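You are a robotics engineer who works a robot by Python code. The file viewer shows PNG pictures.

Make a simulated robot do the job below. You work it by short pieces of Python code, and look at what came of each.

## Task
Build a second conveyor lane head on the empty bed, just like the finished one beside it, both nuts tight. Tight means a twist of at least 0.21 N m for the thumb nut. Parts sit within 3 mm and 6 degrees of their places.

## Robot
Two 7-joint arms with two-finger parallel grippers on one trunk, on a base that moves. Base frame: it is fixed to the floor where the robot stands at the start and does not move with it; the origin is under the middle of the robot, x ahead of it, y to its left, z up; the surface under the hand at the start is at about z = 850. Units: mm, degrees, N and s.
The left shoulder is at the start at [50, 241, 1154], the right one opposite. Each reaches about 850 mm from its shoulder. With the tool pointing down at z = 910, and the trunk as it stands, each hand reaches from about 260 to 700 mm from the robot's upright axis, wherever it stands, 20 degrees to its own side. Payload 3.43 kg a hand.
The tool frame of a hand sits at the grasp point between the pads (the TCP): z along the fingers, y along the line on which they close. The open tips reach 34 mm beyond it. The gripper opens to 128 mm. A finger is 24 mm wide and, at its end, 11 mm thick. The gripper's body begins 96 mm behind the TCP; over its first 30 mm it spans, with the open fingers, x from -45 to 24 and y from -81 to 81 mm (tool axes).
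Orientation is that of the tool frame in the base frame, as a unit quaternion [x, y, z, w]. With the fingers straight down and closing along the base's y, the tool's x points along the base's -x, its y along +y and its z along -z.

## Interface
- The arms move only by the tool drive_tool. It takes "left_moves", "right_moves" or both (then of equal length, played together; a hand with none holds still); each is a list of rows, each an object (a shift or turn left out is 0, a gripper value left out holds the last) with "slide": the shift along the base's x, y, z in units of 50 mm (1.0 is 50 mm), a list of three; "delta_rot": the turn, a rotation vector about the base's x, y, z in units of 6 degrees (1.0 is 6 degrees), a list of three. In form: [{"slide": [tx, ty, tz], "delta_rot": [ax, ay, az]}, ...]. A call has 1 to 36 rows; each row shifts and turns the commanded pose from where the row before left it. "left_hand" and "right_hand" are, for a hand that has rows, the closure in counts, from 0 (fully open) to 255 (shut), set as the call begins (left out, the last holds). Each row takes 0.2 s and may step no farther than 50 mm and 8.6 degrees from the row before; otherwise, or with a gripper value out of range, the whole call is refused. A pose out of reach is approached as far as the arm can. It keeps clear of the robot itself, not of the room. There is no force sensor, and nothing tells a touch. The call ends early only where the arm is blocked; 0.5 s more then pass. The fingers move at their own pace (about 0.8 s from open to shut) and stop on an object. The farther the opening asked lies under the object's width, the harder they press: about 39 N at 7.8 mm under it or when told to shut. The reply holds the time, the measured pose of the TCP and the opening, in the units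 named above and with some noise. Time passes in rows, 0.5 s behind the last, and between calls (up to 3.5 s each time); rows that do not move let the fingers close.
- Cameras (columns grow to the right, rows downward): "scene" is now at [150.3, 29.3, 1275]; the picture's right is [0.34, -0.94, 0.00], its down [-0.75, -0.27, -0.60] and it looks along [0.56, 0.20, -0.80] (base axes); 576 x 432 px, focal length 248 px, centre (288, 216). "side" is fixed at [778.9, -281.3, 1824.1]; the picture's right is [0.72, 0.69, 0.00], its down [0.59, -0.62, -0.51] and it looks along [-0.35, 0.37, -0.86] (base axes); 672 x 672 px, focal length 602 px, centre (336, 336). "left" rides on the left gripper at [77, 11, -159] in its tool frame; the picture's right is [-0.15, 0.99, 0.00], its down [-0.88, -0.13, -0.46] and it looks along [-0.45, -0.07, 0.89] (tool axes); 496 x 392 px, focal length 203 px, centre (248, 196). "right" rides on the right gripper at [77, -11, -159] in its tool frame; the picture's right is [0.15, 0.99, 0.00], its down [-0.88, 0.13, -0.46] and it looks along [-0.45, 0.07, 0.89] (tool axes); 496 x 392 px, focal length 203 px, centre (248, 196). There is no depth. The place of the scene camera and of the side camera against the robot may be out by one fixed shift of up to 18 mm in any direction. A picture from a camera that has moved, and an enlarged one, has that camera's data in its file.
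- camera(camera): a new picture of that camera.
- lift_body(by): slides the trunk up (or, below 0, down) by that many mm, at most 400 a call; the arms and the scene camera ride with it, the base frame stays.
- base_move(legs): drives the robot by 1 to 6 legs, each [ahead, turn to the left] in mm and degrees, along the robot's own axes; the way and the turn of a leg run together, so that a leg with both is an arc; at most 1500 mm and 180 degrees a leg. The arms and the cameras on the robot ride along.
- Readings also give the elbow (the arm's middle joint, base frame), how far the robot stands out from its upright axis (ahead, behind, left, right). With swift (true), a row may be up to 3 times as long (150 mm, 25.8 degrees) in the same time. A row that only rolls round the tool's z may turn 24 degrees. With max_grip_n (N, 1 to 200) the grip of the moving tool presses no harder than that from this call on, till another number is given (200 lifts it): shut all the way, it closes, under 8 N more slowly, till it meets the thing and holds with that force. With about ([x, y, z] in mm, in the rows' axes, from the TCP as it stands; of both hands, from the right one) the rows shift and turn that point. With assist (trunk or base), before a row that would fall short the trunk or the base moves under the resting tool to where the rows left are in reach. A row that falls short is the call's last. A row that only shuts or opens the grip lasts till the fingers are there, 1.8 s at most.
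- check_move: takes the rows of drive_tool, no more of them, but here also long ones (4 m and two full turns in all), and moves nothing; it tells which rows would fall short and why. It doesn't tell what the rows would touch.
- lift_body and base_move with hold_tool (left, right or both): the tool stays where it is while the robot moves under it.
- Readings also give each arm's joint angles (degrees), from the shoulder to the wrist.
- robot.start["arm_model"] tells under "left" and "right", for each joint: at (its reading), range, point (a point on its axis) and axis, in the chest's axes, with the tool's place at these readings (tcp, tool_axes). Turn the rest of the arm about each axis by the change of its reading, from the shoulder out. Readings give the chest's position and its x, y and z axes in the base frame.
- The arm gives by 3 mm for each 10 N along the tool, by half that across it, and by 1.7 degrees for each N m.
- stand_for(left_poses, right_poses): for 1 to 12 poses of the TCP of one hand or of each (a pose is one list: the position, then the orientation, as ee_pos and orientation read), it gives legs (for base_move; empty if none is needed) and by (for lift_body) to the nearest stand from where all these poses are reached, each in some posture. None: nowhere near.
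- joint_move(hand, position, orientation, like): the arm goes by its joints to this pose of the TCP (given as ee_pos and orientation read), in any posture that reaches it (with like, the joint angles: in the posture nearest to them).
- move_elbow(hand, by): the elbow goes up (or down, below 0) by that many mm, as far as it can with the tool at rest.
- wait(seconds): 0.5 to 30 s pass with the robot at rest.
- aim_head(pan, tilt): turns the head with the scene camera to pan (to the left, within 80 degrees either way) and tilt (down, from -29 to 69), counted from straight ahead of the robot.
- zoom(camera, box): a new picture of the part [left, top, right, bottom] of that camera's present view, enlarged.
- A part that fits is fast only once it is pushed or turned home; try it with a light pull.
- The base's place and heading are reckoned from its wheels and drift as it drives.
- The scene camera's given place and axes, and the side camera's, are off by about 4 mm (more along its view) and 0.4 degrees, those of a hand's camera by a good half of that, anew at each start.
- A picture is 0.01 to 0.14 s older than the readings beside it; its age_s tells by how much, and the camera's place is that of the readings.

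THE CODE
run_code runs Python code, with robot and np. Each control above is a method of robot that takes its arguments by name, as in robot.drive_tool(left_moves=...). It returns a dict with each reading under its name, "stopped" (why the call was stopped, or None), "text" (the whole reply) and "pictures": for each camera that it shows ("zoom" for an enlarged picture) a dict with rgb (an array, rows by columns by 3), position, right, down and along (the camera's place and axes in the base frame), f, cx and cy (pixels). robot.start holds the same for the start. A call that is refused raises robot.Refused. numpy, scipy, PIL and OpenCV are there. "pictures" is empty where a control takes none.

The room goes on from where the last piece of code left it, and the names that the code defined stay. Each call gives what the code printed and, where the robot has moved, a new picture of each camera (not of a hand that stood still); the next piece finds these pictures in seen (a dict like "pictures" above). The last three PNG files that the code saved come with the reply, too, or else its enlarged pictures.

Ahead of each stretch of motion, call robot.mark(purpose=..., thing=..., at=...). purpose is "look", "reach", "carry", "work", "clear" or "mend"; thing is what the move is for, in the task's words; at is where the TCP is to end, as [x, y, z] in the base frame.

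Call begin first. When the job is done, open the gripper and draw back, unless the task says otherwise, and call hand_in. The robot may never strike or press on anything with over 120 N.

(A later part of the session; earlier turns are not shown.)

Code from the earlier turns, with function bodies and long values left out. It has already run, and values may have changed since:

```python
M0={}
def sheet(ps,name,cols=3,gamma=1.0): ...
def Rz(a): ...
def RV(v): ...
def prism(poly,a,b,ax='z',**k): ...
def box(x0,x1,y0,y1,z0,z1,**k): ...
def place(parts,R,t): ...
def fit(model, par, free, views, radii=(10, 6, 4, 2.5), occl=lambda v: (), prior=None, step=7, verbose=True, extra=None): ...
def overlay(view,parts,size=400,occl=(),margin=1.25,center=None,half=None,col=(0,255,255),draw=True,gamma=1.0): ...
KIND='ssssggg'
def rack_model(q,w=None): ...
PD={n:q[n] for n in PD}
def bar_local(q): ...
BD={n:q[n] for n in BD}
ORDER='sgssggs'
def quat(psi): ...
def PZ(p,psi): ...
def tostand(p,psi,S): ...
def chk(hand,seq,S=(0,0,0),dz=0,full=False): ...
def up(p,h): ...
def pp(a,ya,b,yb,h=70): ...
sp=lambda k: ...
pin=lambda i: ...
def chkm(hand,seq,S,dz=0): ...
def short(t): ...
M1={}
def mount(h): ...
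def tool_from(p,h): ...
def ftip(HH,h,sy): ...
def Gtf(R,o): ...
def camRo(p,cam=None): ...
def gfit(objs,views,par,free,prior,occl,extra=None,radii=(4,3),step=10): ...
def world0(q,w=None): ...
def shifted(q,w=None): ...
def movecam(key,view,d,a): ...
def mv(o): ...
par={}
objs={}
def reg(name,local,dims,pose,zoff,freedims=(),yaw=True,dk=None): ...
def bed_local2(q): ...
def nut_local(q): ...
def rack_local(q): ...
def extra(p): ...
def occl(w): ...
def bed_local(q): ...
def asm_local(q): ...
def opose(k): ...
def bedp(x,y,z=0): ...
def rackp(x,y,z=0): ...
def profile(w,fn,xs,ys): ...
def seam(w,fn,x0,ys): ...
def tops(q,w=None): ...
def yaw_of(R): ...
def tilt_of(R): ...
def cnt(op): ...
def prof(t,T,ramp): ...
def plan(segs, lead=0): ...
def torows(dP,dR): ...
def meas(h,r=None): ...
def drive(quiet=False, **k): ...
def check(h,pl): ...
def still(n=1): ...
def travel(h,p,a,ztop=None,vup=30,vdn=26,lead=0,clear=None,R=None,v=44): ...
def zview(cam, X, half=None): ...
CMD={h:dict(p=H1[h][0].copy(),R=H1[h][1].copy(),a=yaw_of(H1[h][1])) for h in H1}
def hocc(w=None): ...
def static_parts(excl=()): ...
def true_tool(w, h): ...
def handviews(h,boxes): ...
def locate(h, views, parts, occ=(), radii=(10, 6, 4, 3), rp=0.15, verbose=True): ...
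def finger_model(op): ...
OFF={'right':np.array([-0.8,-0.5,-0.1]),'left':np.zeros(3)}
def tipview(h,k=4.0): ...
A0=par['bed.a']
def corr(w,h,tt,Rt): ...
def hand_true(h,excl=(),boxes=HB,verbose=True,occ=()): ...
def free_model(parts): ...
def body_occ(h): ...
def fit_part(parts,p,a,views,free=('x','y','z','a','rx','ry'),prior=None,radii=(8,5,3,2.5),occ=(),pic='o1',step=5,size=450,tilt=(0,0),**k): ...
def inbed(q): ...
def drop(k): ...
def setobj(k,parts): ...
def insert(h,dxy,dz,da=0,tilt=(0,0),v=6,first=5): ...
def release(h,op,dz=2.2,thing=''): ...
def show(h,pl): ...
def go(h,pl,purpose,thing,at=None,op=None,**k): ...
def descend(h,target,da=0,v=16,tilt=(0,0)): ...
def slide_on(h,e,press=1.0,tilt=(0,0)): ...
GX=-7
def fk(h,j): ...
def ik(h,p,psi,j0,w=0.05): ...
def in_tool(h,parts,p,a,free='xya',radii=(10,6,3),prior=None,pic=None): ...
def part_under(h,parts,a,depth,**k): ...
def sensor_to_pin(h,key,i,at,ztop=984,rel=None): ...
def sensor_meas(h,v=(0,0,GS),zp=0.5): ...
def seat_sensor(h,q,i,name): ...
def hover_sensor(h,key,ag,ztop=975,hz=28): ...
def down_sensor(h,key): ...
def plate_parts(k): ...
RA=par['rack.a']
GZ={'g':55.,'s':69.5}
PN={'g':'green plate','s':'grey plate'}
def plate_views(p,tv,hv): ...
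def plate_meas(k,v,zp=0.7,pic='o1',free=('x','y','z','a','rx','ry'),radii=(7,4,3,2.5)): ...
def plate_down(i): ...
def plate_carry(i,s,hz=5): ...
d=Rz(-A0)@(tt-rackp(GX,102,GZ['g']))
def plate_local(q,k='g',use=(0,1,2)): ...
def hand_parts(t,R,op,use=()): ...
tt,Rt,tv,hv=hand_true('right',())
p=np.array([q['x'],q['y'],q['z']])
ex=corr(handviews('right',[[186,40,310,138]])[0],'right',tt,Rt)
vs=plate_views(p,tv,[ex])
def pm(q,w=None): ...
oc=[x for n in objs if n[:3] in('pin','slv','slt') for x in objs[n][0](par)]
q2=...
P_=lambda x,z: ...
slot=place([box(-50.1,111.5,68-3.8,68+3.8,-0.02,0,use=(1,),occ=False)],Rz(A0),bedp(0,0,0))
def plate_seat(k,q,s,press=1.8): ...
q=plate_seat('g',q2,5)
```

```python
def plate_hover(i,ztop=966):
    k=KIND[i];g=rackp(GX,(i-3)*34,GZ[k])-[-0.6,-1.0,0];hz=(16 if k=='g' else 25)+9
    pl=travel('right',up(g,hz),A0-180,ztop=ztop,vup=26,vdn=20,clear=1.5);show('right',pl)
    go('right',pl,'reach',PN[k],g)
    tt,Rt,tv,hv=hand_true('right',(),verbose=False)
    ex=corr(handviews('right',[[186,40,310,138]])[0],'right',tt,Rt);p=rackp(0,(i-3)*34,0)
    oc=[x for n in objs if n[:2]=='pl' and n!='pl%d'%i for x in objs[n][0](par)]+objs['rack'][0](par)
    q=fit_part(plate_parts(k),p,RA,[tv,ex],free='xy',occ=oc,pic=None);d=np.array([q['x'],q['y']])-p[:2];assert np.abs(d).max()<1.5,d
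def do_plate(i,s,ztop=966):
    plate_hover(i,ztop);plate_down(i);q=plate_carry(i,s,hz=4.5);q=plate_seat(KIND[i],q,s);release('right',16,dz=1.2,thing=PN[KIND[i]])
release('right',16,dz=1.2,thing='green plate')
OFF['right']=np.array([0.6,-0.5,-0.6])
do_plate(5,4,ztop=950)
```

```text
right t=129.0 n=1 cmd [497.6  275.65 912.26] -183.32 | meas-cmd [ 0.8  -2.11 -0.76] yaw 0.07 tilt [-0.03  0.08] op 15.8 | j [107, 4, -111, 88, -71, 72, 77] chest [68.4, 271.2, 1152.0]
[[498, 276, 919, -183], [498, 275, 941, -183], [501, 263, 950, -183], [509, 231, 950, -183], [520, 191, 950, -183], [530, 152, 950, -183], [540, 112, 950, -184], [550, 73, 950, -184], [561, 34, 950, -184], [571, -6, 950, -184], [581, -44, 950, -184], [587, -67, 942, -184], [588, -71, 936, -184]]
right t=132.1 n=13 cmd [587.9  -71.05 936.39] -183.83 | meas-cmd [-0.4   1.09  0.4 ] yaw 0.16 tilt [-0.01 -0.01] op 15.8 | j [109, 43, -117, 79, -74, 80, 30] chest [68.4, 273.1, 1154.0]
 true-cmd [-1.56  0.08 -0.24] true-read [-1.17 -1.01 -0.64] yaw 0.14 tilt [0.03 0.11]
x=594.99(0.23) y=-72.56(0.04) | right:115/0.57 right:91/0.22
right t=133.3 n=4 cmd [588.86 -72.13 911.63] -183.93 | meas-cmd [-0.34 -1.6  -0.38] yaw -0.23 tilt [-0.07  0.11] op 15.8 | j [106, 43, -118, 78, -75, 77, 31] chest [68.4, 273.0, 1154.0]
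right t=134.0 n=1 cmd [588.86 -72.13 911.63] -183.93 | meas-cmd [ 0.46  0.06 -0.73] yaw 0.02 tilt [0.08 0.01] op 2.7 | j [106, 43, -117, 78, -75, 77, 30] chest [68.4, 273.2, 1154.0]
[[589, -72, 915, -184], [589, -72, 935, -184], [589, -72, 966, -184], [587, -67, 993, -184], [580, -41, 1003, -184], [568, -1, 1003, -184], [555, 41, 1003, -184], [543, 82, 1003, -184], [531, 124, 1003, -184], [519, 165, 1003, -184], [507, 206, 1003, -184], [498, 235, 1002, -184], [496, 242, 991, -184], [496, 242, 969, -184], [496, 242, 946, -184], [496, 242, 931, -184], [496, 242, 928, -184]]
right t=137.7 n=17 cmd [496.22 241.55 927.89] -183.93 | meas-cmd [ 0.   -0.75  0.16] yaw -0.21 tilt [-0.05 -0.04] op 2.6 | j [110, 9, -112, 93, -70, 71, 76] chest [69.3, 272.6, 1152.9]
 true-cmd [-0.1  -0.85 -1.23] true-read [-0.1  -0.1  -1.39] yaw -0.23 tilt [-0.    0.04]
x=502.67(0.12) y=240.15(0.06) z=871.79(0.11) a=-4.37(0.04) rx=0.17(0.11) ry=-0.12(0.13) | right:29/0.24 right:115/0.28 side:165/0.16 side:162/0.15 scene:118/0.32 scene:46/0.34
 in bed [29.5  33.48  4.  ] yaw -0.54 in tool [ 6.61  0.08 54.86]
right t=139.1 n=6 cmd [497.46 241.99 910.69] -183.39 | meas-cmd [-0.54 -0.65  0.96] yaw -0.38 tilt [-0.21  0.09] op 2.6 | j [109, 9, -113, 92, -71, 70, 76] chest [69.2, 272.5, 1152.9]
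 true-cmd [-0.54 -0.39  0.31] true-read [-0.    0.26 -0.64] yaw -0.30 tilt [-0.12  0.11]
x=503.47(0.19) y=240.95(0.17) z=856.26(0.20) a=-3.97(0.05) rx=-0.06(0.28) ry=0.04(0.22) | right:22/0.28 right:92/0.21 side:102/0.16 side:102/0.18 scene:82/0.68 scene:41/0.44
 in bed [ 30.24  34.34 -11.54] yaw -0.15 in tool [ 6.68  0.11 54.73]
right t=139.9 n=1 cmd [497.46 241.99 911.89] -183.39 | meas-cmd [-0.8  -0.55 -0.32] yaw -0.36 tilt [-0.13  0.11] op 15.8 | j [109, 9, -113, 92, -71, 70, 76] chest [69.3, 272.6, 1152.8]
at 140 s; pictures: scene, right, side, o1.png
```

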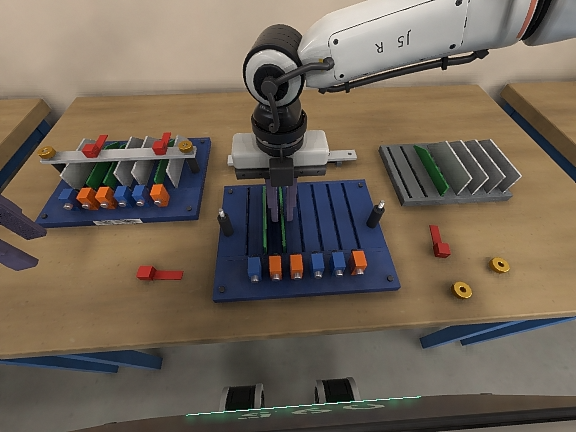

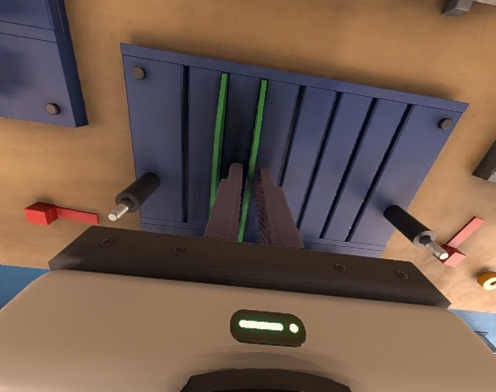

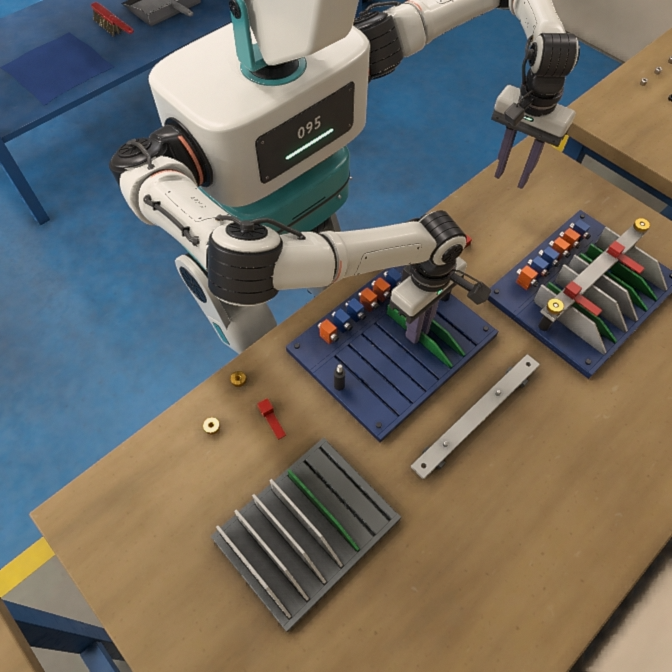

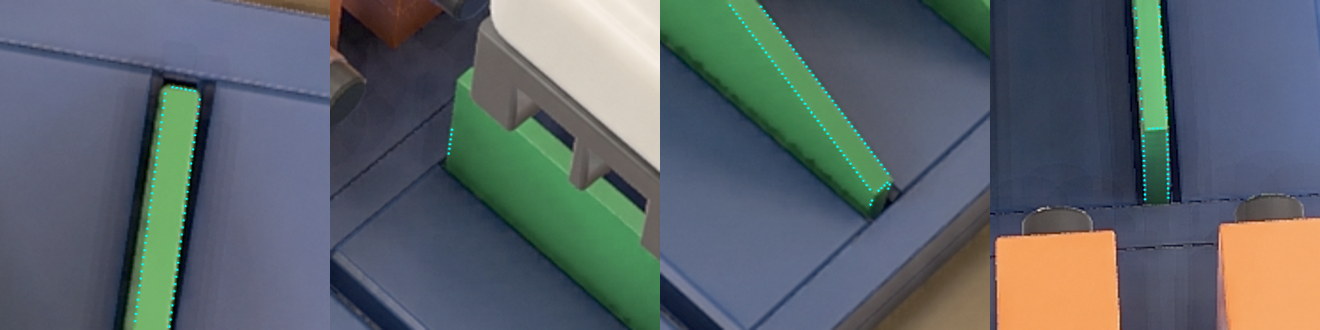

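```python
def plate_carry(i,s,hz=5):
    k=KIND[i];c=CMD['right']
    drive(right=still(1),right_op=0,quiet=True);drop('pl%d'%i)
    tgt=bedp(30.6+GX,(s-3)*34,GZ[k]+hz)-OFF['right']
    pl=travel('right',tgt,A0-180+0.4,ztop=948+GZ[k],vup=32,vdn=24,clear=2.2)
    go('right',pl,'carry',PN[k],bedp(30.6+GX,(s-3)*34,GZ[k]-11.4))
    return plate_meas(k,[-GX,0,GZ[k]])
_show=show
def show(h,pl): pass
OFF['right']=np.array([-0.1,-0.6,-0.7])
do_plate(4,1,ztop=958)
do_plate(3,6,ztop=966)
```

```text
right t=143.1 n=14 cmd [ 585.65 -104.98  936.39] -183.83 | meas-cmd [ 0.78 -0.36 -0.52] yaw 0.12 tilt [-0.03  0.2 ] op 15.8 | j [109, 46, -118, 76, -74, 80, 25] chest [68.0, 272.7, 1153.8]
 true-cmd [-0.58 -0.89 -0.49] true-read [-1.36 -0.54  0.03] yaw 0.12 tilt [-0.    0.26]
x=592.75(0.23) y=-106.50(0.04) | right:115/0.55 right:89/0.20
right t=144.2 n=4 cmd [ 585.62 -105.08  911.88] -183.92 | meas-cmd [-0.18  0.77 -0.04] yaw -0.24 tilt [-0.05  0.1 ] op 15.8 | j [107, 46, -119, 76, -75, 77, 26] chest [67.9, 272.7, 1153.8]
right t=148.5 n=16 cmd [490.12 139.88 927.99] -183.43 | meas-cmd [-1.13  0.1  -1.56] yaw -0.35 tilt [ 0.13 -0.19] op 2.5 | j [113, 26, -117, 105, -73, 70, 70] chest [69.5, 271.6, 1154.8]
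 true-cmd [-0.99 -0.3  -1.19] true-read [ 0.14 -0.41  0.37] yaw -0.34 tilt [ 0.08 -0.13]
x=497.05(0.12) y=139.00(0.06) z=871.77(0.11) a=-3.94(0.04) rx=0.26(0.11) ry=-0.16(0.14) | right:30/0.08 right:115/0.29 side:138/0.10 side:146/0.10 scene:117/0.19 scene:49/0.20
 in bed [ 30.64 -67.81   3.98] yaw -0.12 in tool [ 7.82  0.14 55.04]
right t=150.0 n=6 cmd [490.17 139.69 910.81] -183.31 | meas-cmd [ 0.39  0.83 -0.53] yaw -0.34 tilt [-0.12 -0.03] op 2.6 | j [111, 26, -117, 104, -75, 69, 70] chest [69.4, 271.6, 1154.9]
 true-cmd [0.06 0.07 0.35] true-read [-0.34 -0.76  0.89] yaw -0.24 tilt [-0.12  0.07]
x=497.99(0.15) y=138.93(0.18) z=856.17(0.15) a=-3.84(0.06) rx=-0.07(0.28) ry=0.04(0.17) | right:23/0.10 right:92/0.16 side:103/0.14 side:103/0.15 scene:81/0.13 scene:34/0.14
 in bed [ 31.58 -67.82 -11.62] yaw -0.01 in tool [ 7.86  0.23 54.98]
right t=150.7 n=1 cmd [490.17 139.69 912.01] -183.31 | meas-cmd [ 0.4   0.05 -1.28] yaw -0.32 tilt [-0.21  0.08] op 15.6 | j [111, 26, -117, 104, -75, 69, 70] chest [69.4, 271.7, 1154.8]
right t=153.6 n=12 cmd [ 583.4  -138.9   959.89] -183.83 | meas-cmd [-0.12 -0.96  0.1 ] yaw 0.07 tilt [-0.06  0.14] op 15.6 | j [112, 48, -118, 73, -73, 83, 20] chest [69.4, 271.7, 1154.4]
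 true-cmd [-0.83 -0.75 -0.82] true-read [-0.71  0.21 -0.92] yaw 0.19 tilt [-0.06  0.18]
x=590.03(0.25) y=-140.40(0.04) | right:124/0.39 right:89/0.35
right t=154.9 n=5 cmd [ 583.62 -139.15  926.71] -183.99 | meas-cmd [-0.1   0.06 -0.26] yaw -0.20 tilt [-0.02  0.11] op 15.6 | j [108, 48, -119, 74, -74, 79, 21] chest [69.5, 271.7, 1154.4]
right t=160.1 n=20 cmd [501.46 309.5  942.49] -183.43 | meas-cmd [-1.49  1.05 -1.4 ] yaw -0.27 tilt [0.08 0.07] op 2.9 | j [111, -3, -111, 81, -65, 73, 75] chest [69.5, 271.7, 1154.6]
 true-cmd [-0.67  0.99 -1.08] true-read [ 0.83 -0.06  0.33] yaw -0.22 tilt [0.22 0.08]
x=508.41(0.10) y=310.21(0.06) z=871.47(0.11) a=-3.93(0.04) rx=0.14(0.07) ry=-0.33(0.12) | right:34/0.37 right:116/0.42 side:197/0.21 side:190/0.21 scene:137/0.36 scene:46/0.40
 in bed [ 30.54 103.77   3.68] yaw -0.11 in tool [ 7.73  0.06 69.93]
right t=161.4 n=6 cmd [501.5  307.72 925.61] -183.32 | meas-cmd [-0.19  1.26  1.3 ] yaw -0.40 tilt [0.12 0.16] op 2.9 | j [109, -3, -112, 81, -66, 71, 76] chest [69.3, 271.7, 1154.7]
 true-cmd [0.27 1.11 0.81] true-read [ 0.46 -0.14 -0.49] yaw -0.36 tilt [0.28 0.13]
x=509.06(0.14) y=308.52(0.13) z=856.72(0.19) a=-3.95(0.04) rx=0.12(0.15) ry=-0.04(0.18) | right:26/0.52 right:94/0.36 side:132/0.35 side:129/0.33 scene:96/0.29 scene:38/0.37
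 in bed [ 31.31 102.14 -11.07] yaw -0.12 in tool [ 7.48  0.18 69.68]
right t=162.1 n=1 cmd [501.5  307.72 926.81] -183.32 | meas-cmd [ 0.1   0.82 -0.98] yaw -0.42 tilt [-0.05  0.17] op 16.2 | j [109, -3, -112, 81, -66, 72, 76] chest [69.4, 271.6, 1154.6]
at 162 s; pictures: scene, right, side, o1.png
```

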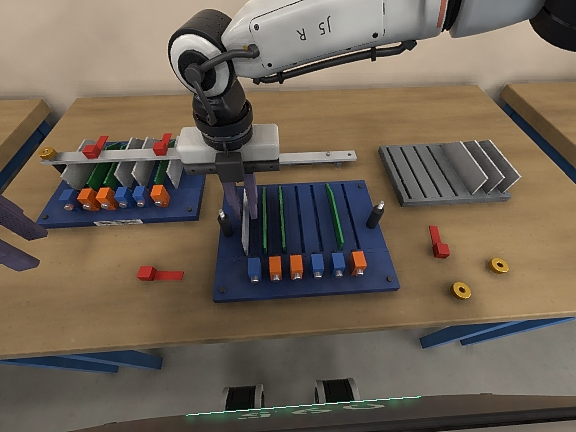

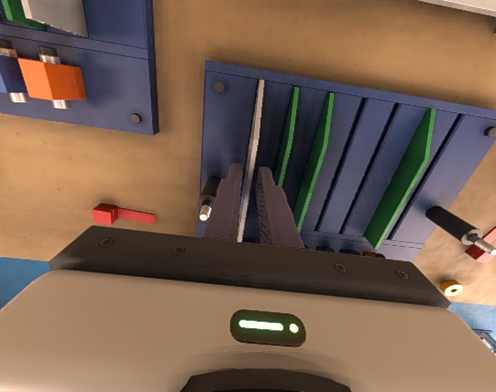

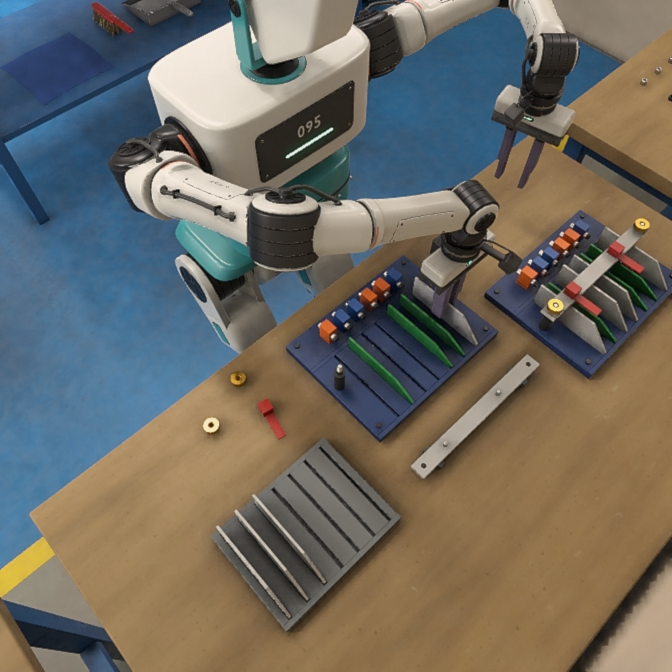

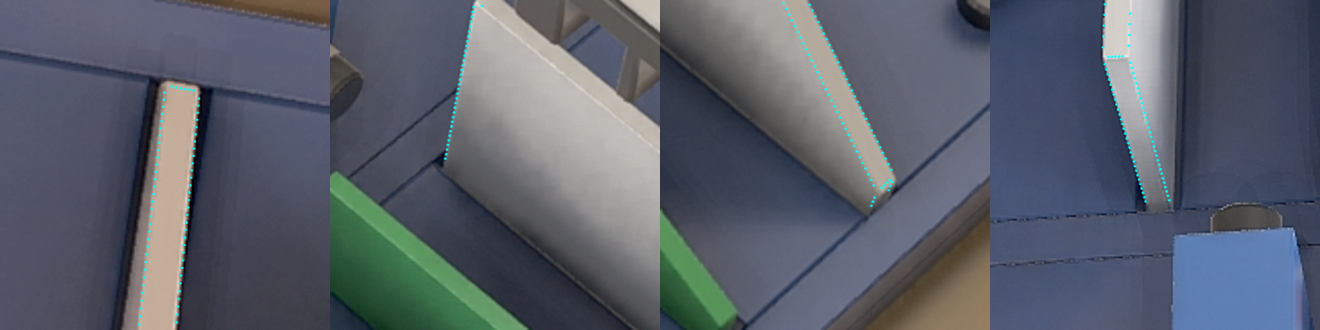

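```python
def plate_hover(i,ztop=966):
    k=KIND[i];g=rackp(GX,(i-3)*34,GZ[k])-[-0.7,-0.7,-0.5];hz=(16 if k=='g' else 25)+9
    pl=travel('right',up(g,hz),A0-180,ztop=ztop,vup=28,vdn=20,clear=1.1)
    go('right',pl,'reach',PN[k],g)
    tt,Rt,tv,hv=hand_true('right',(),verbose=False)
    ex=corr(handviews('right',[[186,40,310,138]])[0],'right',tt,Rt);p=rackp(0,(i-3)*34,0)
    oc=[x for n in objs if n[:2]=='pl' and n!='pl%d'%i for x in objs[n][0](par)]+objs['rack'][0](par)
    q=fit_part(plate_parts(k),p,RA,[tv,ex],free='xy',occ=oc,pic=None);d=np.array([q['x'],q['y']])-p[:2];assert np.abs(d).max()<1.5,d
OFF['right']=np.array([-0.3,-0.3,-0.8])
do_plate(2,3,ztop=974)
do_plate(1,2,ztop=974)
```

```text
right t=165.9 n=16 cmd [ 581.25 -173.13  960.39] -183.83 | meas-cmd [-0.18 -0.88 -2.61] yaw -0.32 tilt [-0.01 -0.16] op 16.2 | j [113, 50, -122, 70, -72, 82, 15] chest [68.7, 271.8, 1154.9]
 true-cmd [-1.67 -1.04 -1.92] true-read [-1.5  -0.16  0.69] yaw -0.35 tilt [-0.02 -0.08]
x=587.74(0.27) y=-174.31(0.04) | right:122/0.48 right:89/0.34
right t=167.3 n=5 cmd [ 582.22 -172.78  927.81] -183.44 | meas-cmd [-0.76 -0.72 -1.1 ] yaw -0.19 tilt [-0.05  0.01] op 16.2 | j [109, 50, -122, 70, -72, 79, 15] chest [68.8, 272.0, 1154.9]
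right t=172.4 n=19 cmd [494.85 207.43 942.59] -183.43 | meas-cmd [-0.61 -0.58 -0.42] yaw -0.30 tilt [-0.04 -0.03] op 2.7 | j [115, 14, -116, 97, -67, 70, 72] chest [69.2, 272.5, 1155.3]
 true-cmd [-0.8  -0.43 -0.23] true-read [-0.19  0.15  0.19] yaw -0.22 tilt [ 0.04 -0.04]
x=501.75(0.10) y=206.36(0.05) z=871.76(0.10) a=-3.77(0.03) rx=-0.04(0.06) ry=-0.13(0.11) | right:34/0.51 right:117/0.38 side:189/0.17 side:193/0.16 scene:138/0.22 scene:51/0.16
 in bed [30.83 -0.29  3.97] yaw 0.05 in tool [ 7.68  0.2  70.6 ]
right t=173.8 n=6 cmd [494.75 207.73 925.42] -183.48 | meas-cmd [ 0.43 -1.26  1.64] yaw -0.18 tilt [-0.11 -0.04] op 2.7 | j [114, 14, -117, 97, -68, 68, 73] chest [68.8, 272.4, 1155.4]
 true-cmd [ 0.09 -0.13  1.42] true-read [-0.34  1.13 -0.23] yaw -0.21 tilt [-0.07  0.01]
x=502.61(0.14) y=206.61(0.13) z=856.44(0.17) a=-3.89(0.04) rx=-0.38(0.14) ry=-0.10(0.19) | right:26/0.57 right:95/0.34 side:121/0.18 side:121/0.20 scene:96/0.11 scene:42/0.11
 in bed [ 31.68   0.02 -11.35] yaw -0.07 in tool [ 7.82  0.4  70.39]
right t=174.6 n=1 cmd [494.75 207.73 926.62] -183.48 | meas-cmd [ 0.59  0.02 -0.83] yaw -0.15 tilt [-0.14 -0.02] op 16.2 | j [114, 14, -117, 97, -68, 68, 73] chest [69.2, 272.5, 1155.2]
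right t=178.1 n=15 cmd [ 579.   -207.05  960.39] -183.83 | meas-cmd [-0.45 -0.77 -1.29] yaw -0.05 tilt [0.   0.15] op 16.2 | j [113, 51, -123, 65, -71, 83, 9] chest [69.1, 272.4, 1155.1]
 true-cmd [-1.24 -1.11 -0.68] true-read [-0.8  -0.34  0.62] yaw 0.12 tilt [-0.02 -0.01]
x=585.04(0.29) y=-208.18(0.04) | right:124/0.43 right:87/0.41
right t=179.5 n=5 cmd [ 579.54 -206.64  926.57] -183.92 | meas-cmd [-1.52 -0.21 -1.07] yaw -0.27 tilt [-0.01  0.14] op 16.2 | j [110, 50, -125, 66, -70, 78, 9] chest [69.1, 272.4, 1155.4]
right t=184.5 n=19 cmd [492.59 173.51 942.59] -183.43 | meas-cmd [-0.73 -0.22 -1.48] yaw -0.38 tilt [-0.07  0.07] op 3.4 | j [117, 20, -118, 101, -67, 69, 70] chest [69.2, 272.5, 1155.0]
 true-cmd [-1.36 -0.54 -0.95] true-read [-0.62 -0.32  0.54] yaw -0.37 tilt [ 0.06 -0.09]
x=499.32(0.10) y=172.33(0.05) z=871.80(0.10) a=-3.95(0.03) rx=-0.07(0.06) ry=-0.27(0.11) | right:46/0.56 right:117/0.44 side:190/0.10 side:189/0.10 scene:147/0.20 scene:58/0.23
 in bed [ 30.68 -34.41   4.01] yaw -0.13 in tool [ 8.02  0.18 69.86]
right t=185.8 n=6 cmd [492.63 173.91 925.38] -183.30 | meas-cmd [-0.63  1.11  1.35] yaw -0.49 tilt [-0.08  0.09] op 3.4 | j [115, 19, -119, 101, -69, 67, 71] chest [69.1, 272.4, 1155.1]
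 true-cmd [-1.45 -0.31  0.84] true-read [-0.82 -1.41 -0.52] yaw -0.45 tilt [0.05 0.01]
x=499.26(0.14) y=172.66(0.14) z=856.30(0.16) a=-3.90(0.05) rx=-0.37(0.15) ry=-0.29(0.16) | right:38/0.77 right:94/0.36 side:117/0.18 side:118/0.21 scene:103/0.14 scene:48/0.14
 in bed [ 30.59 -34.08 -11.49] yaw -0.08 in tool [ 8.13  0.47 69.92]
right t=186.5 n=1 cmd [492.63 173.91 926.58] -183.30 | meas-cmd [-0.87  1.23 -0.03] yaw -0.48 tilt [-0.1   0.11] op 16.3 | j [115, 19, -119, 101, -69, 67, 71] chest [69.1, 272.5, 1155.0]
at 187 s; pictures: scene, right, side, o1.png
```

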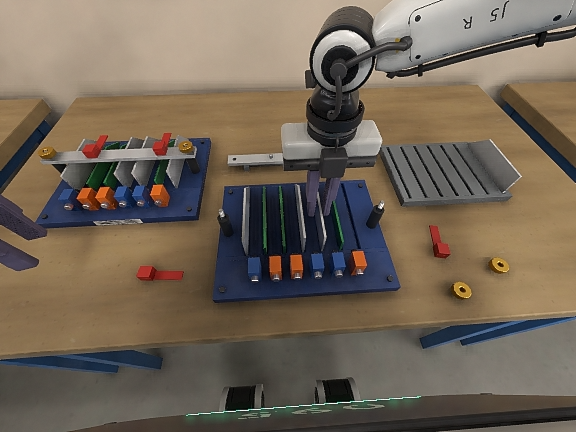

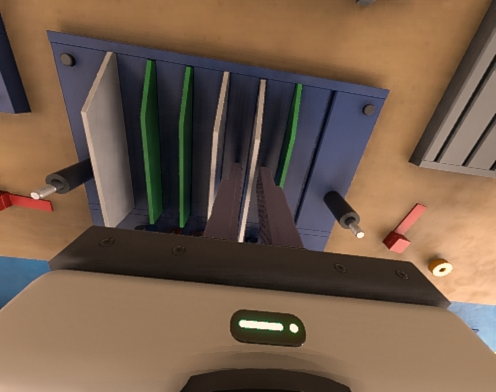

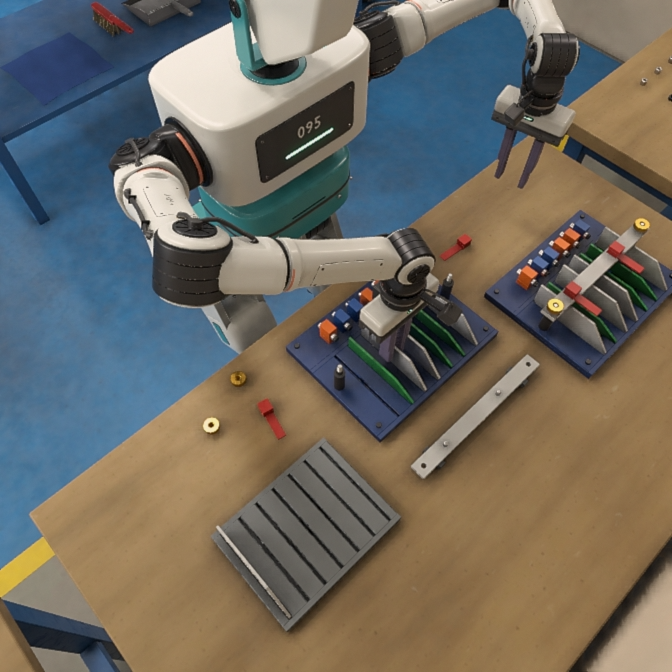

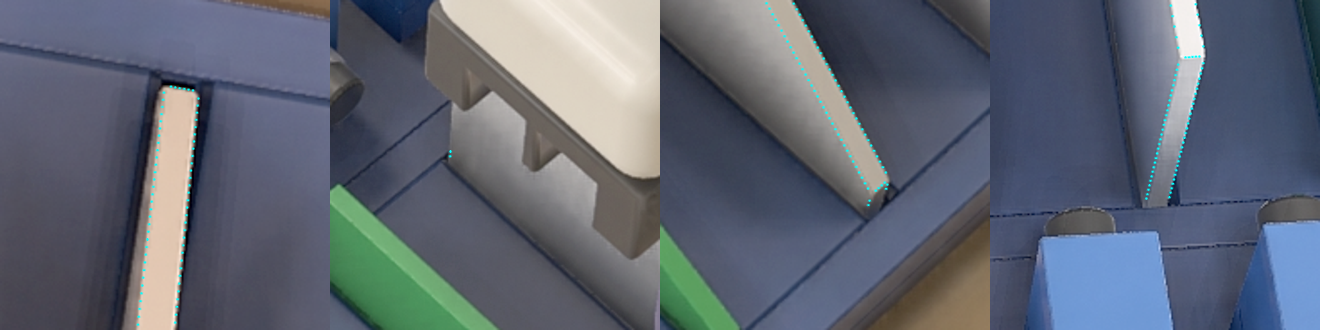

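```python
OFF['right']=np.array([-0.9,-0.3,-0.8])
do_plate(0,0,ztop=980)
pb=np.array([par['bar.x'],par['bar.y'],par['zt']+21.5]);print(pb,par['bar.a'])
for yy in(0,-15):
  for aa in(A0-90,A0-270):
    g=pb+Rz(A0)@[0,yy,34-13]
    pl=travel('right',up(g,24),aa,ztop=972,vup=28,clear=1.1);pl=(np.vstack([pl[0],[[0,0,-24]],[[0,0,45]],[[0,0,45]]]),np.vstack([pl[1],np.zeros((3,3))]))
    print(yy,aa,check('right',pl)[:250])
    print(ik('right',g,aa,np.array([100,10,-110,40,-70,80,-20. if aa>-180 else 160])))
```

```text
right t=189.9 n=15 cmd [ 576.75 -240.98  960.39] -183.83 | meas-cmd [-0.92  0.56 -1.06] yaw 0.13 tilt [-0.12  0.23] op 16.3 | j [111, 52, -121, 60, -72, 85, 3] chest [67.5, 272.5, 1152.9]
 true-cmd [-1.91 -0.29  0.05] true-read [-0.98 -0.85  1.11] yaw 0.15 tilt [-0.02  0.13]
x=582.74(0.29) y=-242.13(0.04) | right:121/0.37 right:87/0.25
right t=191.2 n=5 cmd [ 577.95 -241.39  925.84] -183.95 | meas-cmd [-0.17  0.67 -1.77] yaw -0.29 tilt [-0.1   0.19] op 16.3 | j [107, 52, -121, 60, -72, 81, 4] chest [67.6, 272.4, 1152.9]
right t=196.0 n=18 cmd [488.65 105.66 942.59] -183.43 | meas-cmd [ 1.67 -0.28 -0.22] yaw -0.30 tilt [ 0.12 -0.24] op 3.1 | j [116, 32, -118, 107, -72, 72, 66] chest [68.6, 272.6, 1155.5]
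 true-cmd [-0.28  0.55 -1.23] true-read [-1.95  0.82 -1.01] yaw -0.34 tilt [ 0.18 -0.18]
x=497.20(0.10) y=105.69(0.05) z=873.08(0.09) a=-3.91(0.03) rx=0.05(0.06) ry=-0.53(0.10) | right:34/0.59 right:119/0.30 side:161/0.16 side:175/0.18 scene:148/0.31 scene:96/0.39
 in bed [  33.   -101.04    5.29] yaw -0.09 in tool [ 8.64  0.16 68.3 ]
right t=197.6 n=7 cmd [486.29 104.85 924.1 ] -183.34 | meas-cmd [0.27 1.13 1.04] yaw -0.44 tilt [ 0.09 -0.03] op 3.1 | j [114, 32, -119, 107, -74, 70, 67] chest [68.7, 272.7, 1155.6]
 true-cmd [-0.22  0.41  0.66] true-read [-0.49 -0.72 -0.38] yaw -0.37 tilt [ 0.14 -0.09]
x=494.85(0.14) y=104.40(0.15) z=856.46(0.14) a=-3.76(0.06) rx=-0.23(0.15) ry=-0.62(0.12) | right:26/0.45 right:98/0.31 side:117/0.21 side:118/0.22 scene:100/0.16 scene:59/0.31
 in bed [  30.75 -102.49  -11.33] yaw 0.07 in tool [ 8.73  0.47 68.32]
Traceback (most recent call last):
  File "code59", line 3, in <module>
    do_plate(0,0,ztop=980)
    ~~~~~~~~^^^^^^^^^^^^^^
  File "code56", line 11, in do_plate
    plate_hover(i,ztop);plate_down(i);q=plate_carry(i,s,hz=4.5);q=plate_seat(KIND[i],q,s);release('right',16,dz=1.2,thing=PN[KIND[i]])
                                                                  ~~~~~~~~~~^^^^^^^^^^^^^
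  File "code55", line 9, in plate_seat
    assert abs(b[2]+11.4)<0.9 and abs(q['ry'])<0.6,'not seated'
           ^^^^^^^^^^^^^^^^^^^^^^^^^^^^^^^^^^^^^^^
AssertionError: not seated
at 198 s; pictures: scene, right, side, o1.png
```

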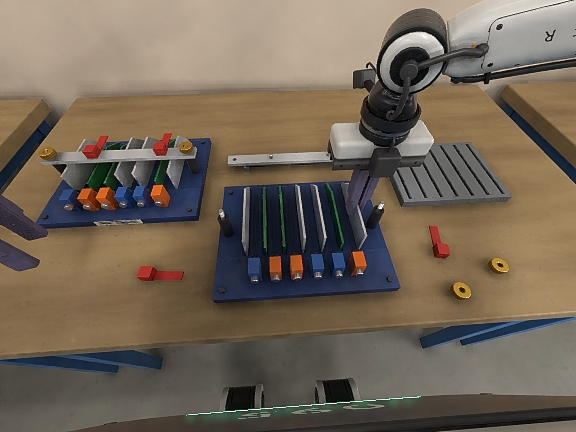

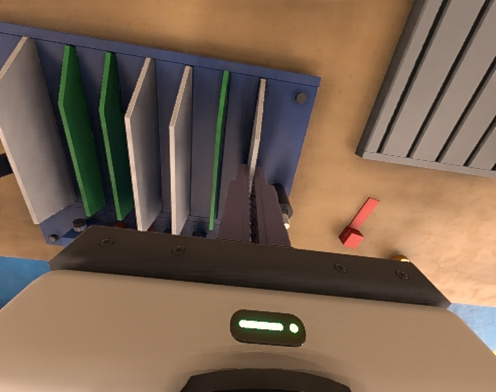

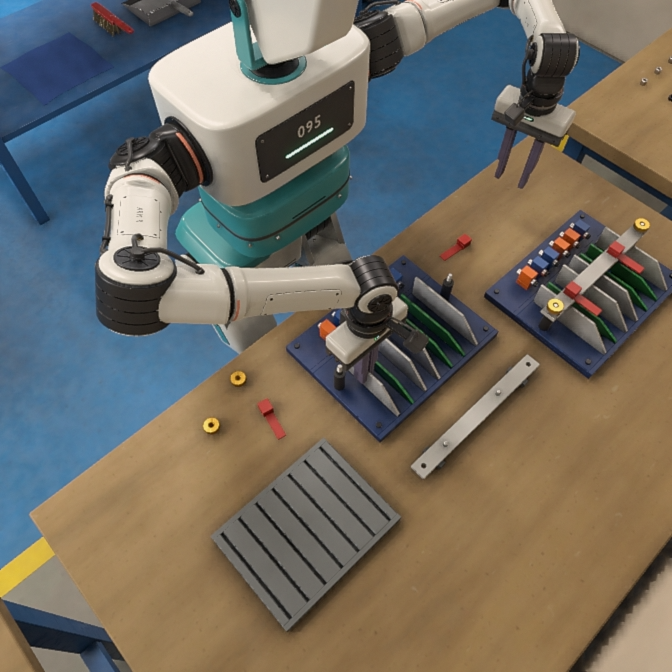

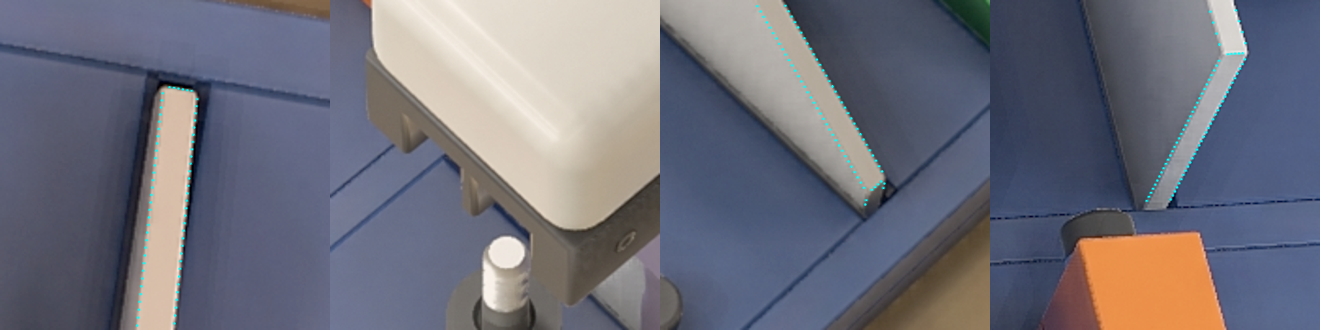

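```python
setobj('slt0',place(plate_parts('s'),Rz(A0),bedp(30.6,-102,-11.4)))
release('right',16,dz=1.2,thing='grey plate')
pb=np.array([par['bar.x'],par['bar.y'],par['zt']+21.5]);print(pb,par['bar.a'])
for yy in(0,-15):
  for aa in(A0-90,A0-270):
    g=pb+Rz(A0)@[0,yy,34-13]
    pl=travel('right',up(g,24),aa,ztop=972,vup=28,clear=1.1);pl=(np.vstack([pl[0],[[0,0,-24]],[[0,0,45]],[[0,0,45]]]),np.vstack([pl[1],np.zeros((3,3))]))
    print(yy,aa,check('right',pl)[:250])
    print(ik('right',g,aa,np.array([100,10,-110,40,-70,80,-20. if aa>-180 else 160])))
sheet([overlay(w,[],500,center=pb+Rz(A0)@[0,y,-8],half=45,gamma=0.7) for w,y in((M1['scene'],0),(M1['scene'],-110),(M0['side'],-100),(M1['right'],-100),(M0['scene'],0),(M0['side'],0))],'o1',3)
```

```text
right t=198.5 n=1 cmd [486.29 104.85 925.3 ] -183.34 | meas-cmd [-1.43 -0.66 -2.27] yaw -0.36 tilt [0.17 0.11] op 16.1 | j [114, 32, -119, 108, -74, 70, 67] chest [68.5, 272.6, 1155.5]
[670.8  195.33 871.29] -3.8364321684282645
0 -93.82577746134464 every row is in reach
(array([  93.21,   -4.3 , -109.5 ,   34.82,  -71.82,   81.55,  -53.04]), np.float64(0.08039612277267909), array([ 411.06,   48.55, 1166.08]))
0 -273.82577746134467 every row is in reach
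(array([  93.22,   -4.27, -109.5 ,   34.89,  -71.83,   81.54,  126.99]), np.float64(0.07991163126857001), array([ 411.07,   48.35, 1166.14]))
-15 -93.82577746134464 every row is in reach
(array([  93.79,   -1.23, -109.57,   38.5 ,  -72.09,   80.95,  -52.61]), np.float64(0.05892543961720556), array([ 411.56,   31.91, 1169.3 ]))
-15 -273.82577746134467 every row is in reach
(array([  93.8 ,   -1.2 , -109.57,   38.56,  -72.1 ,   80.94,  127.42]), np.float64(0.05859040225274276), array([ 411.56,   31.73, 1169.36]))
at 199 s; pictures: scene, right, side, o1.png
```

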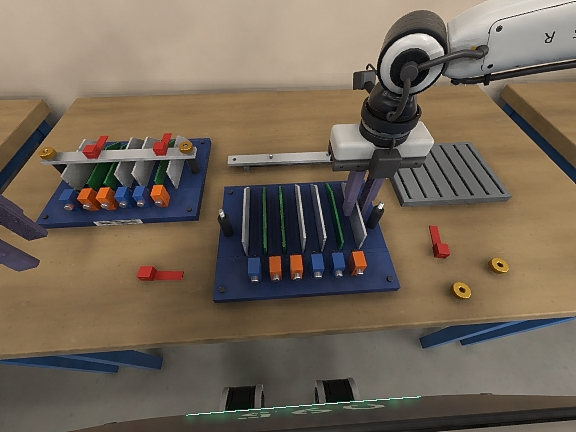

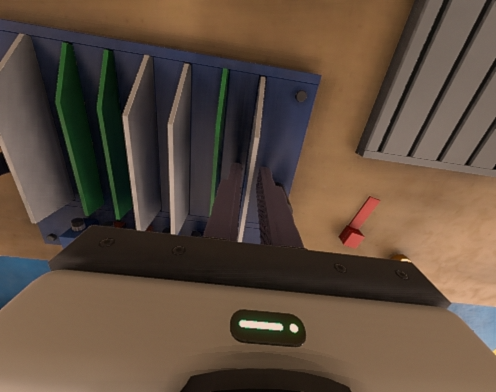

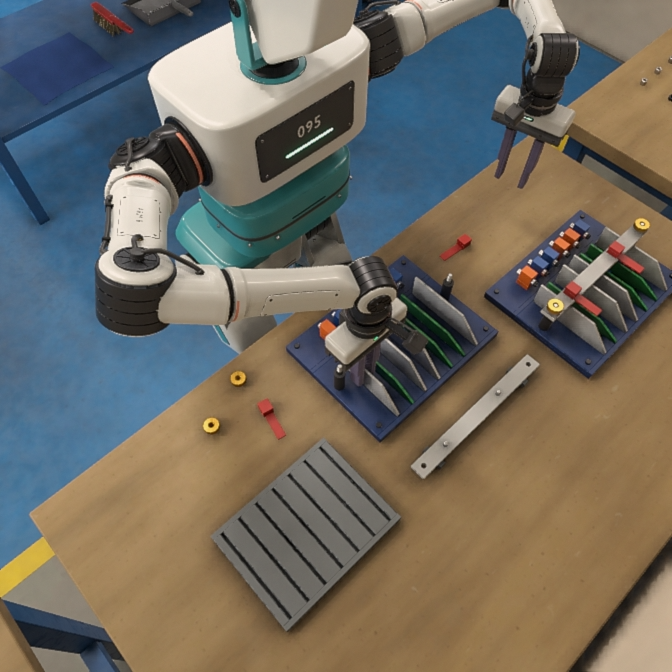

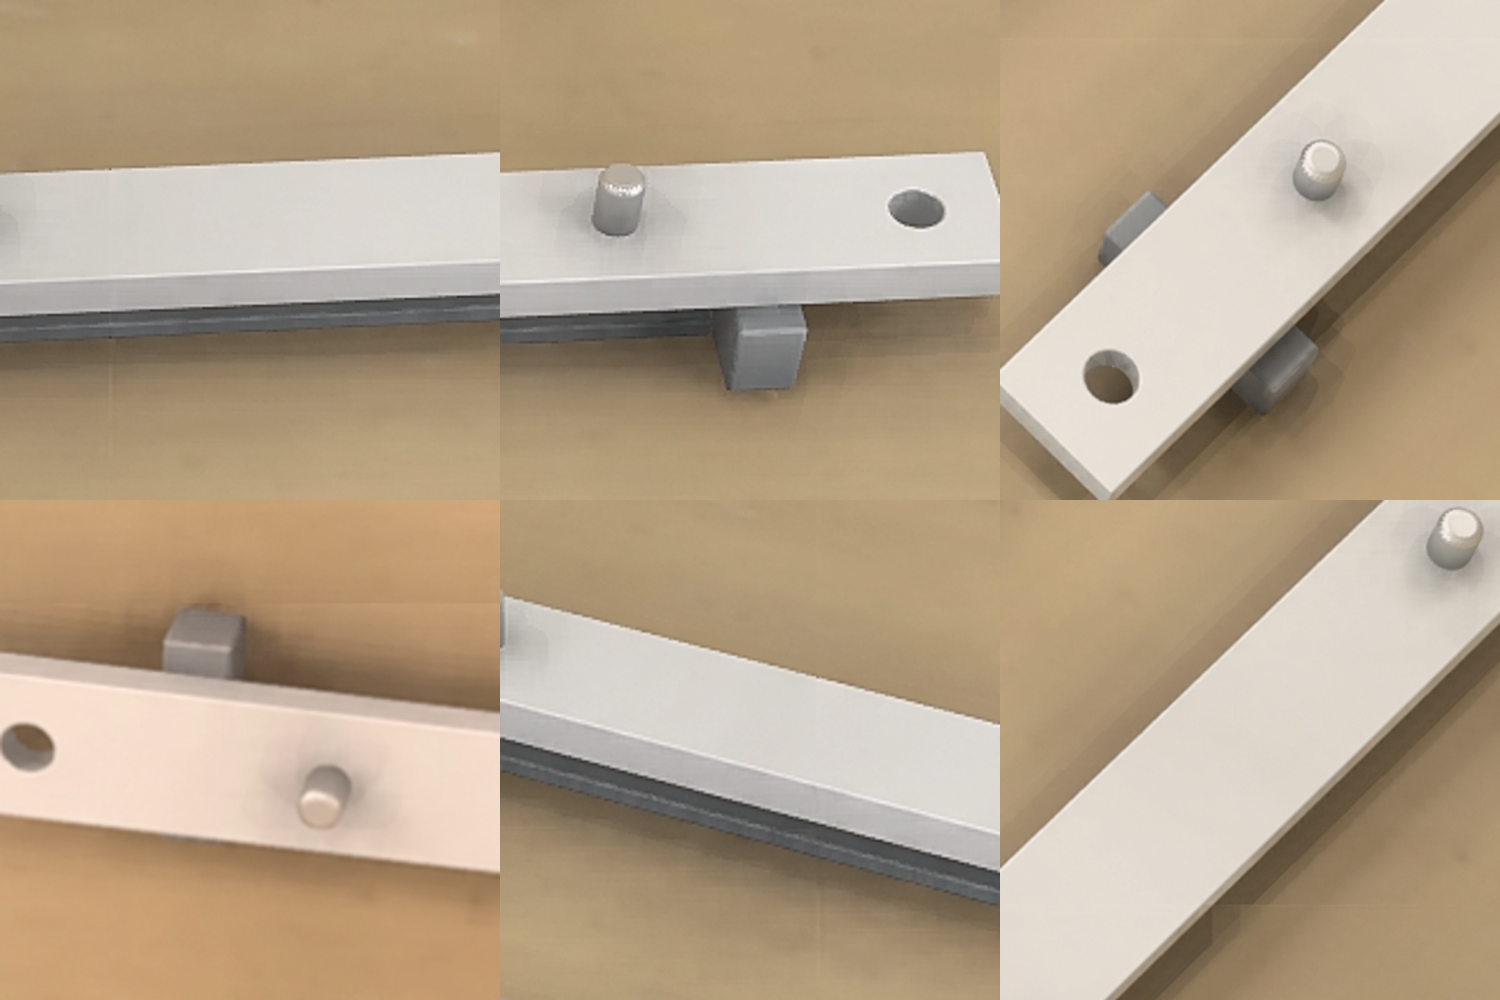

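```python
BD.update(W=28,L=304.1,T=7.5,hr=4.68,ph=9)
GB=27.
g=pb+[0,0,GB]
pl=travel('right',up(g,20)-[-0.5,-0.5,-0.8],A0-90,ztop=985,vup=28,vdn=22,clear=1.3,v=36);_show('right',pl)
r=go('right',pl,'reach','bridge bar',g,op=None)
tt,Rt,tv,hv=hand_true('right',())
print(Rz(-A0)@(tt-g))
# check the plates now that the hand is off
for s,k in enumerate(ORDER):
    p=bedp(30.6,(s-3)*34,-11.4)
    if s in(0,):
        vs=[zview('side',bedp(x,-90,25)) for x in(-25,85)]+[zview('scene',bedp(x,-90,25)) for x in(-25,85)]
        oc=[x for n in objs if n[:3] in('pin','slv','slt') and n!='slt%d'%s for x in objs[n][0](par)]+place([box(-124,120,-155,155,-18,0,use=())],Rz(A0),bedp(0,0,0))
        q=fit_part(plate_parts(k),p,A0,vs,occ=oc,prior=dict(z=2,ry=1,rx=1),radii=(4,3,2.5),pic=None);print(inbed(q))
```

```text
[[486, 105, 930, -183], [486, 105, 951, -183], [486, 105, 976, -183], [488, 106, 985, -182], [499, 111, 985, -177], [516, 120, 985, -169], [534, 128, 985, -160], [551, 137, 985, -152], [568, 145, 985, -144], [585, 153, 985, -136], [602, 162, 985, -127], [620, 170, 985, -119], [637, 179, 985, -111], [654, 187, 985, -102], [667, 194, 985, -96], [671, 196, 976, -94], [671, 196, 957, -94], [671, 196, 936, -94], [671, 196, 922, -94], [671, 196, 919, -94]]
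right t=202.8 n=20 cmd [671.3  195.83 919.09] -93.83 | meas-cmd [-1.15  0.53 -2.22] yaw -0.31 tilt [-0.13  0.12] op 16.1 | j [95, -5, -105, 34, -74, 86, -53] chest [69.1, 272.3, 1153.9]
x=0.66(0.10) y=-0.89(0.09) z=0.55(0.24) rx=-0.05(0.06) ry=0.15(0.09) rz=0.04(0.03) | right:543/0.50 right:79/0.70 right:538/0.34 right:19/0.79
 true-cmd [-0.49 -0.36 -1.67] true-read [ 0.66 -0.89  0.55] yaw -0.27 tilt [-0.19  0.27]
[ 0.    0.14 19.13]
x=494.26(0.13) y=104.57(0.20) z=856.15(0.08) a=-3.80(0.04) rx=-0.18(0.19) ry=-0.03(0.10) | side:204/0.14 side:198/0.15 scene:131/0.08 scene:116/0.07
[  30.15 -102.35  -11.64]
at 203 s; pictures: scene, right, side, 1222_zoom.png, 1224_zoom.png, 1226_zoom.png
```

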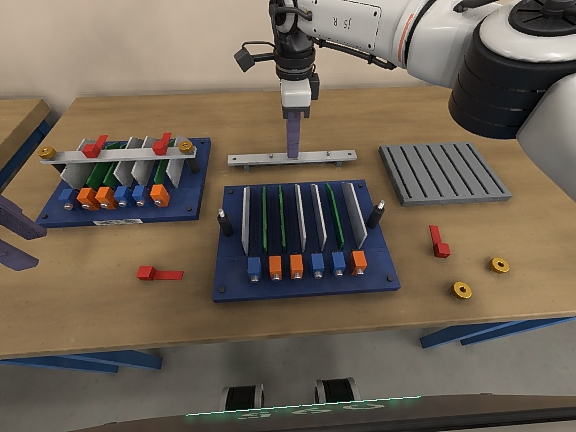

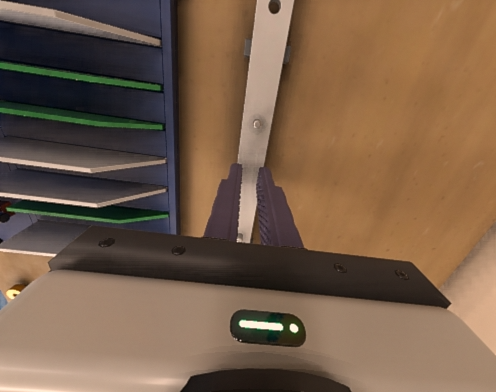

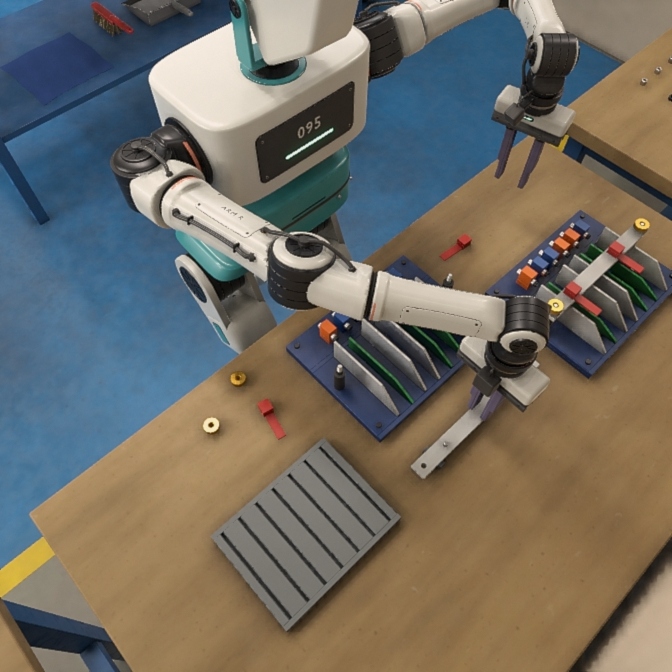

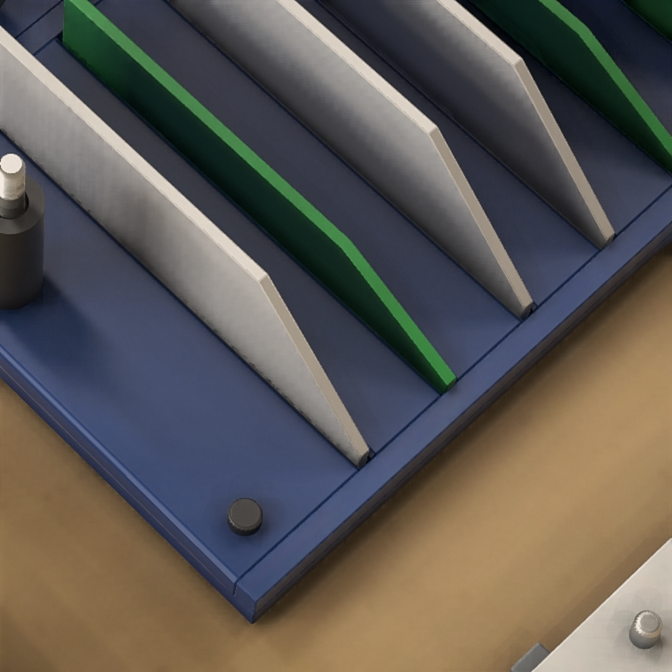

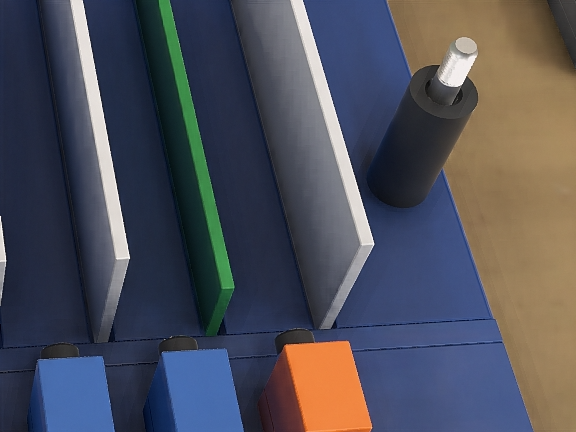

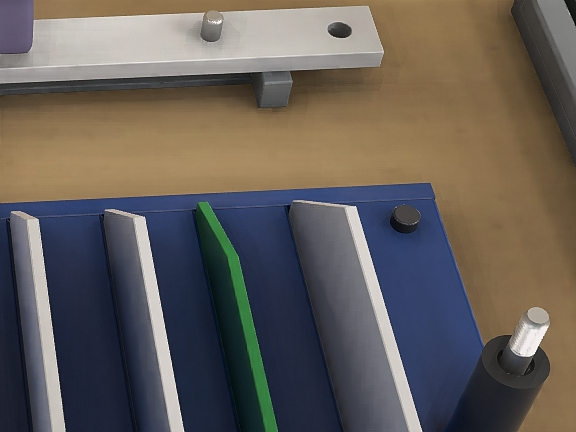

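```python
e=g-tt
pl=plan([dict(d=[e[0],e[1],0],r=[0.2,-0.25,0.27],v=6,w=2,ramp=0.8),dict(d=[0,0,e[2]+0.3],v=9,at=1,ramp=1.6)],lead=1)
r=go('right',pl,'reach','bridge bar',op=44)
tt,Rt,tv,hv=hand_true('right',(),verbose=False);d=Rz(-A0)@(tt-g);print(d);assert abs(d[0])<2.5 and abs(d[2])<1.8
r=drive(right=still(1),right_op=0);drop('bar')
vb=Rt.T@(pb-tt);print(vb)
tgt=bedp(0.1,0,72+5+8+GB)-[-0.5,0,-1.2]+Rz(A0)@[0,d[1],0]
pl=travel('right',tgt,A0-90+0.3,ztop=990,vup=26,vdn=8,clear=2.2,v=34);_show('right',pl)
r=go('right',pl,'carry','bridge bar',bedp(0,0,58+GB))
def bar_meas(zp=1.5):
    tt,Rt,tv,hv=hand_true('right',(),verbose=False,occ=place(bar_local(BD)[:1],Rz(A0),CMD['right']['p']-[0,0,GB]))
    p=tt+Rt@[vb[0],0,vb[2]]
    ex=corr(handviews('right',[[200,0,324,98]])[0],'right',tt,Rt)
    vs=[tv,ex]+[zview(c,p+Rz(A0)@[0,y,-8]) for c in('side','scene') for y in(-115,115)]
    oc=[x for n in objs if n[:3] in('pin','slv','slt') for x in objs[n][0](par)]
    q=fit_part(bar_local(BD),p,A0,vs,prior=dict(z=zp,a=0.6,rx=1),occ=oc,pic=None,radii=(9,6,4,3,2.5))
    m=free_model(bar_local(BD))(q);Q=RV([q['rx'],q['ry'],0])@Rz(q['a']);c=np.array([q['x'],q['y'],q['z']])
    hs=[Rz(-A0)@(c+Q@[0,y,-8]-bedp(0,y,0)) for y in(-137,137)]
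    sheet([overlay(w,m,400,hocc()+oc,center=c+Q@[0,y,-8],half=28,gamma=0.8) for w,y in((vs[2],-130),(vs[3],130),(vs[4],-130),(vs[5],130))],'o1',4)
    print(' in bed',inbed(q),'yaw %.2f'%(q['a']-A0),'holes (underside) vs studs',hs,'in tool',Rt.T@(c-tt));return q
q=bar_meas()
```

```text
right t=204.6 n=5 cmd [671.29 195.69 900.26] -93.56 | meas-cmd [ 0.11  0.58 -0.55] yaw -0.16 tilt [ 0.33 -0.38] op 44.1 | j [93, -3, -106, 36, -75, 83, -52] chest [69.2, 272.4, 1153.9]
 true-cmd [-1.23 -0.98 -1.23] true-read [-1.34 -1.56 -0.68] yaw -0.16 tilt [ 0.4  -0.25]
[-0.7  -0.67  0.74]
right t=205.6 n=1 cmd [671.29 195.69 900.26] -93.56 | meas-cmd [ 0.14  0.6  -0.57] yaw -0.16 tilt [ 0.33 -0.35] op 27.1 | j [93, -3, -106, 36, -75, 83, -52] chest [69.1, 272.4, 1153.9]
[ 0.47  0.59 27.74]
[[671, 196, 903, -94], [671, 196, 919, -94], [671, 196, 943, -94], [671, 196, 968, -94], [666, 196, 986, -94], [643, 197, 990, -94], [611, 199, 990, -94], [578, 201, 990, -94], [545, 203, 990, -94], [512, 206, 990, -94], [484, 207, 990, -94], [472, 208, 984, -94], [472, 208, 981, -94]]
right t=208.5 n=13 cmd [471.56 208.03 980.99] -93.53 | meas-cmd [-1.16  0.64 -0.27] yaw -0.13 tilt [ 0.25 -0.49] op 27.1 | j [112, 19, -104, 102, -71, 80, -11] chest [68.1, 272.0, 1155.1]
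 true-cmd [-1.8  -0.12 -0.71] true-read [-0.64 -0.76 -0.44] yaw -0.19 tilt [ 0.27 -0.4 ]
x=470.19(0.04) y=208.29(0.05) z=952.52(0.07) a=-3.82(0.02) rx=-0.01(0.04) ry=-0.09(0.27) | right:38/0.63 right:35/0.31 side:169/0.30 side:49/0.40 scene:130/0.17 scene:128/0.21
 in bed [-0.79 -0.47 84.73] yaw 0.01 holes (underside) vs studs [array([-0.76, -0.47, 76.74]), array([-0.79, -0.47, 76.71])] in tool [ 0.26  0.22 27.77]
at 209 s; pictures: scene, right, side, o1.png
```

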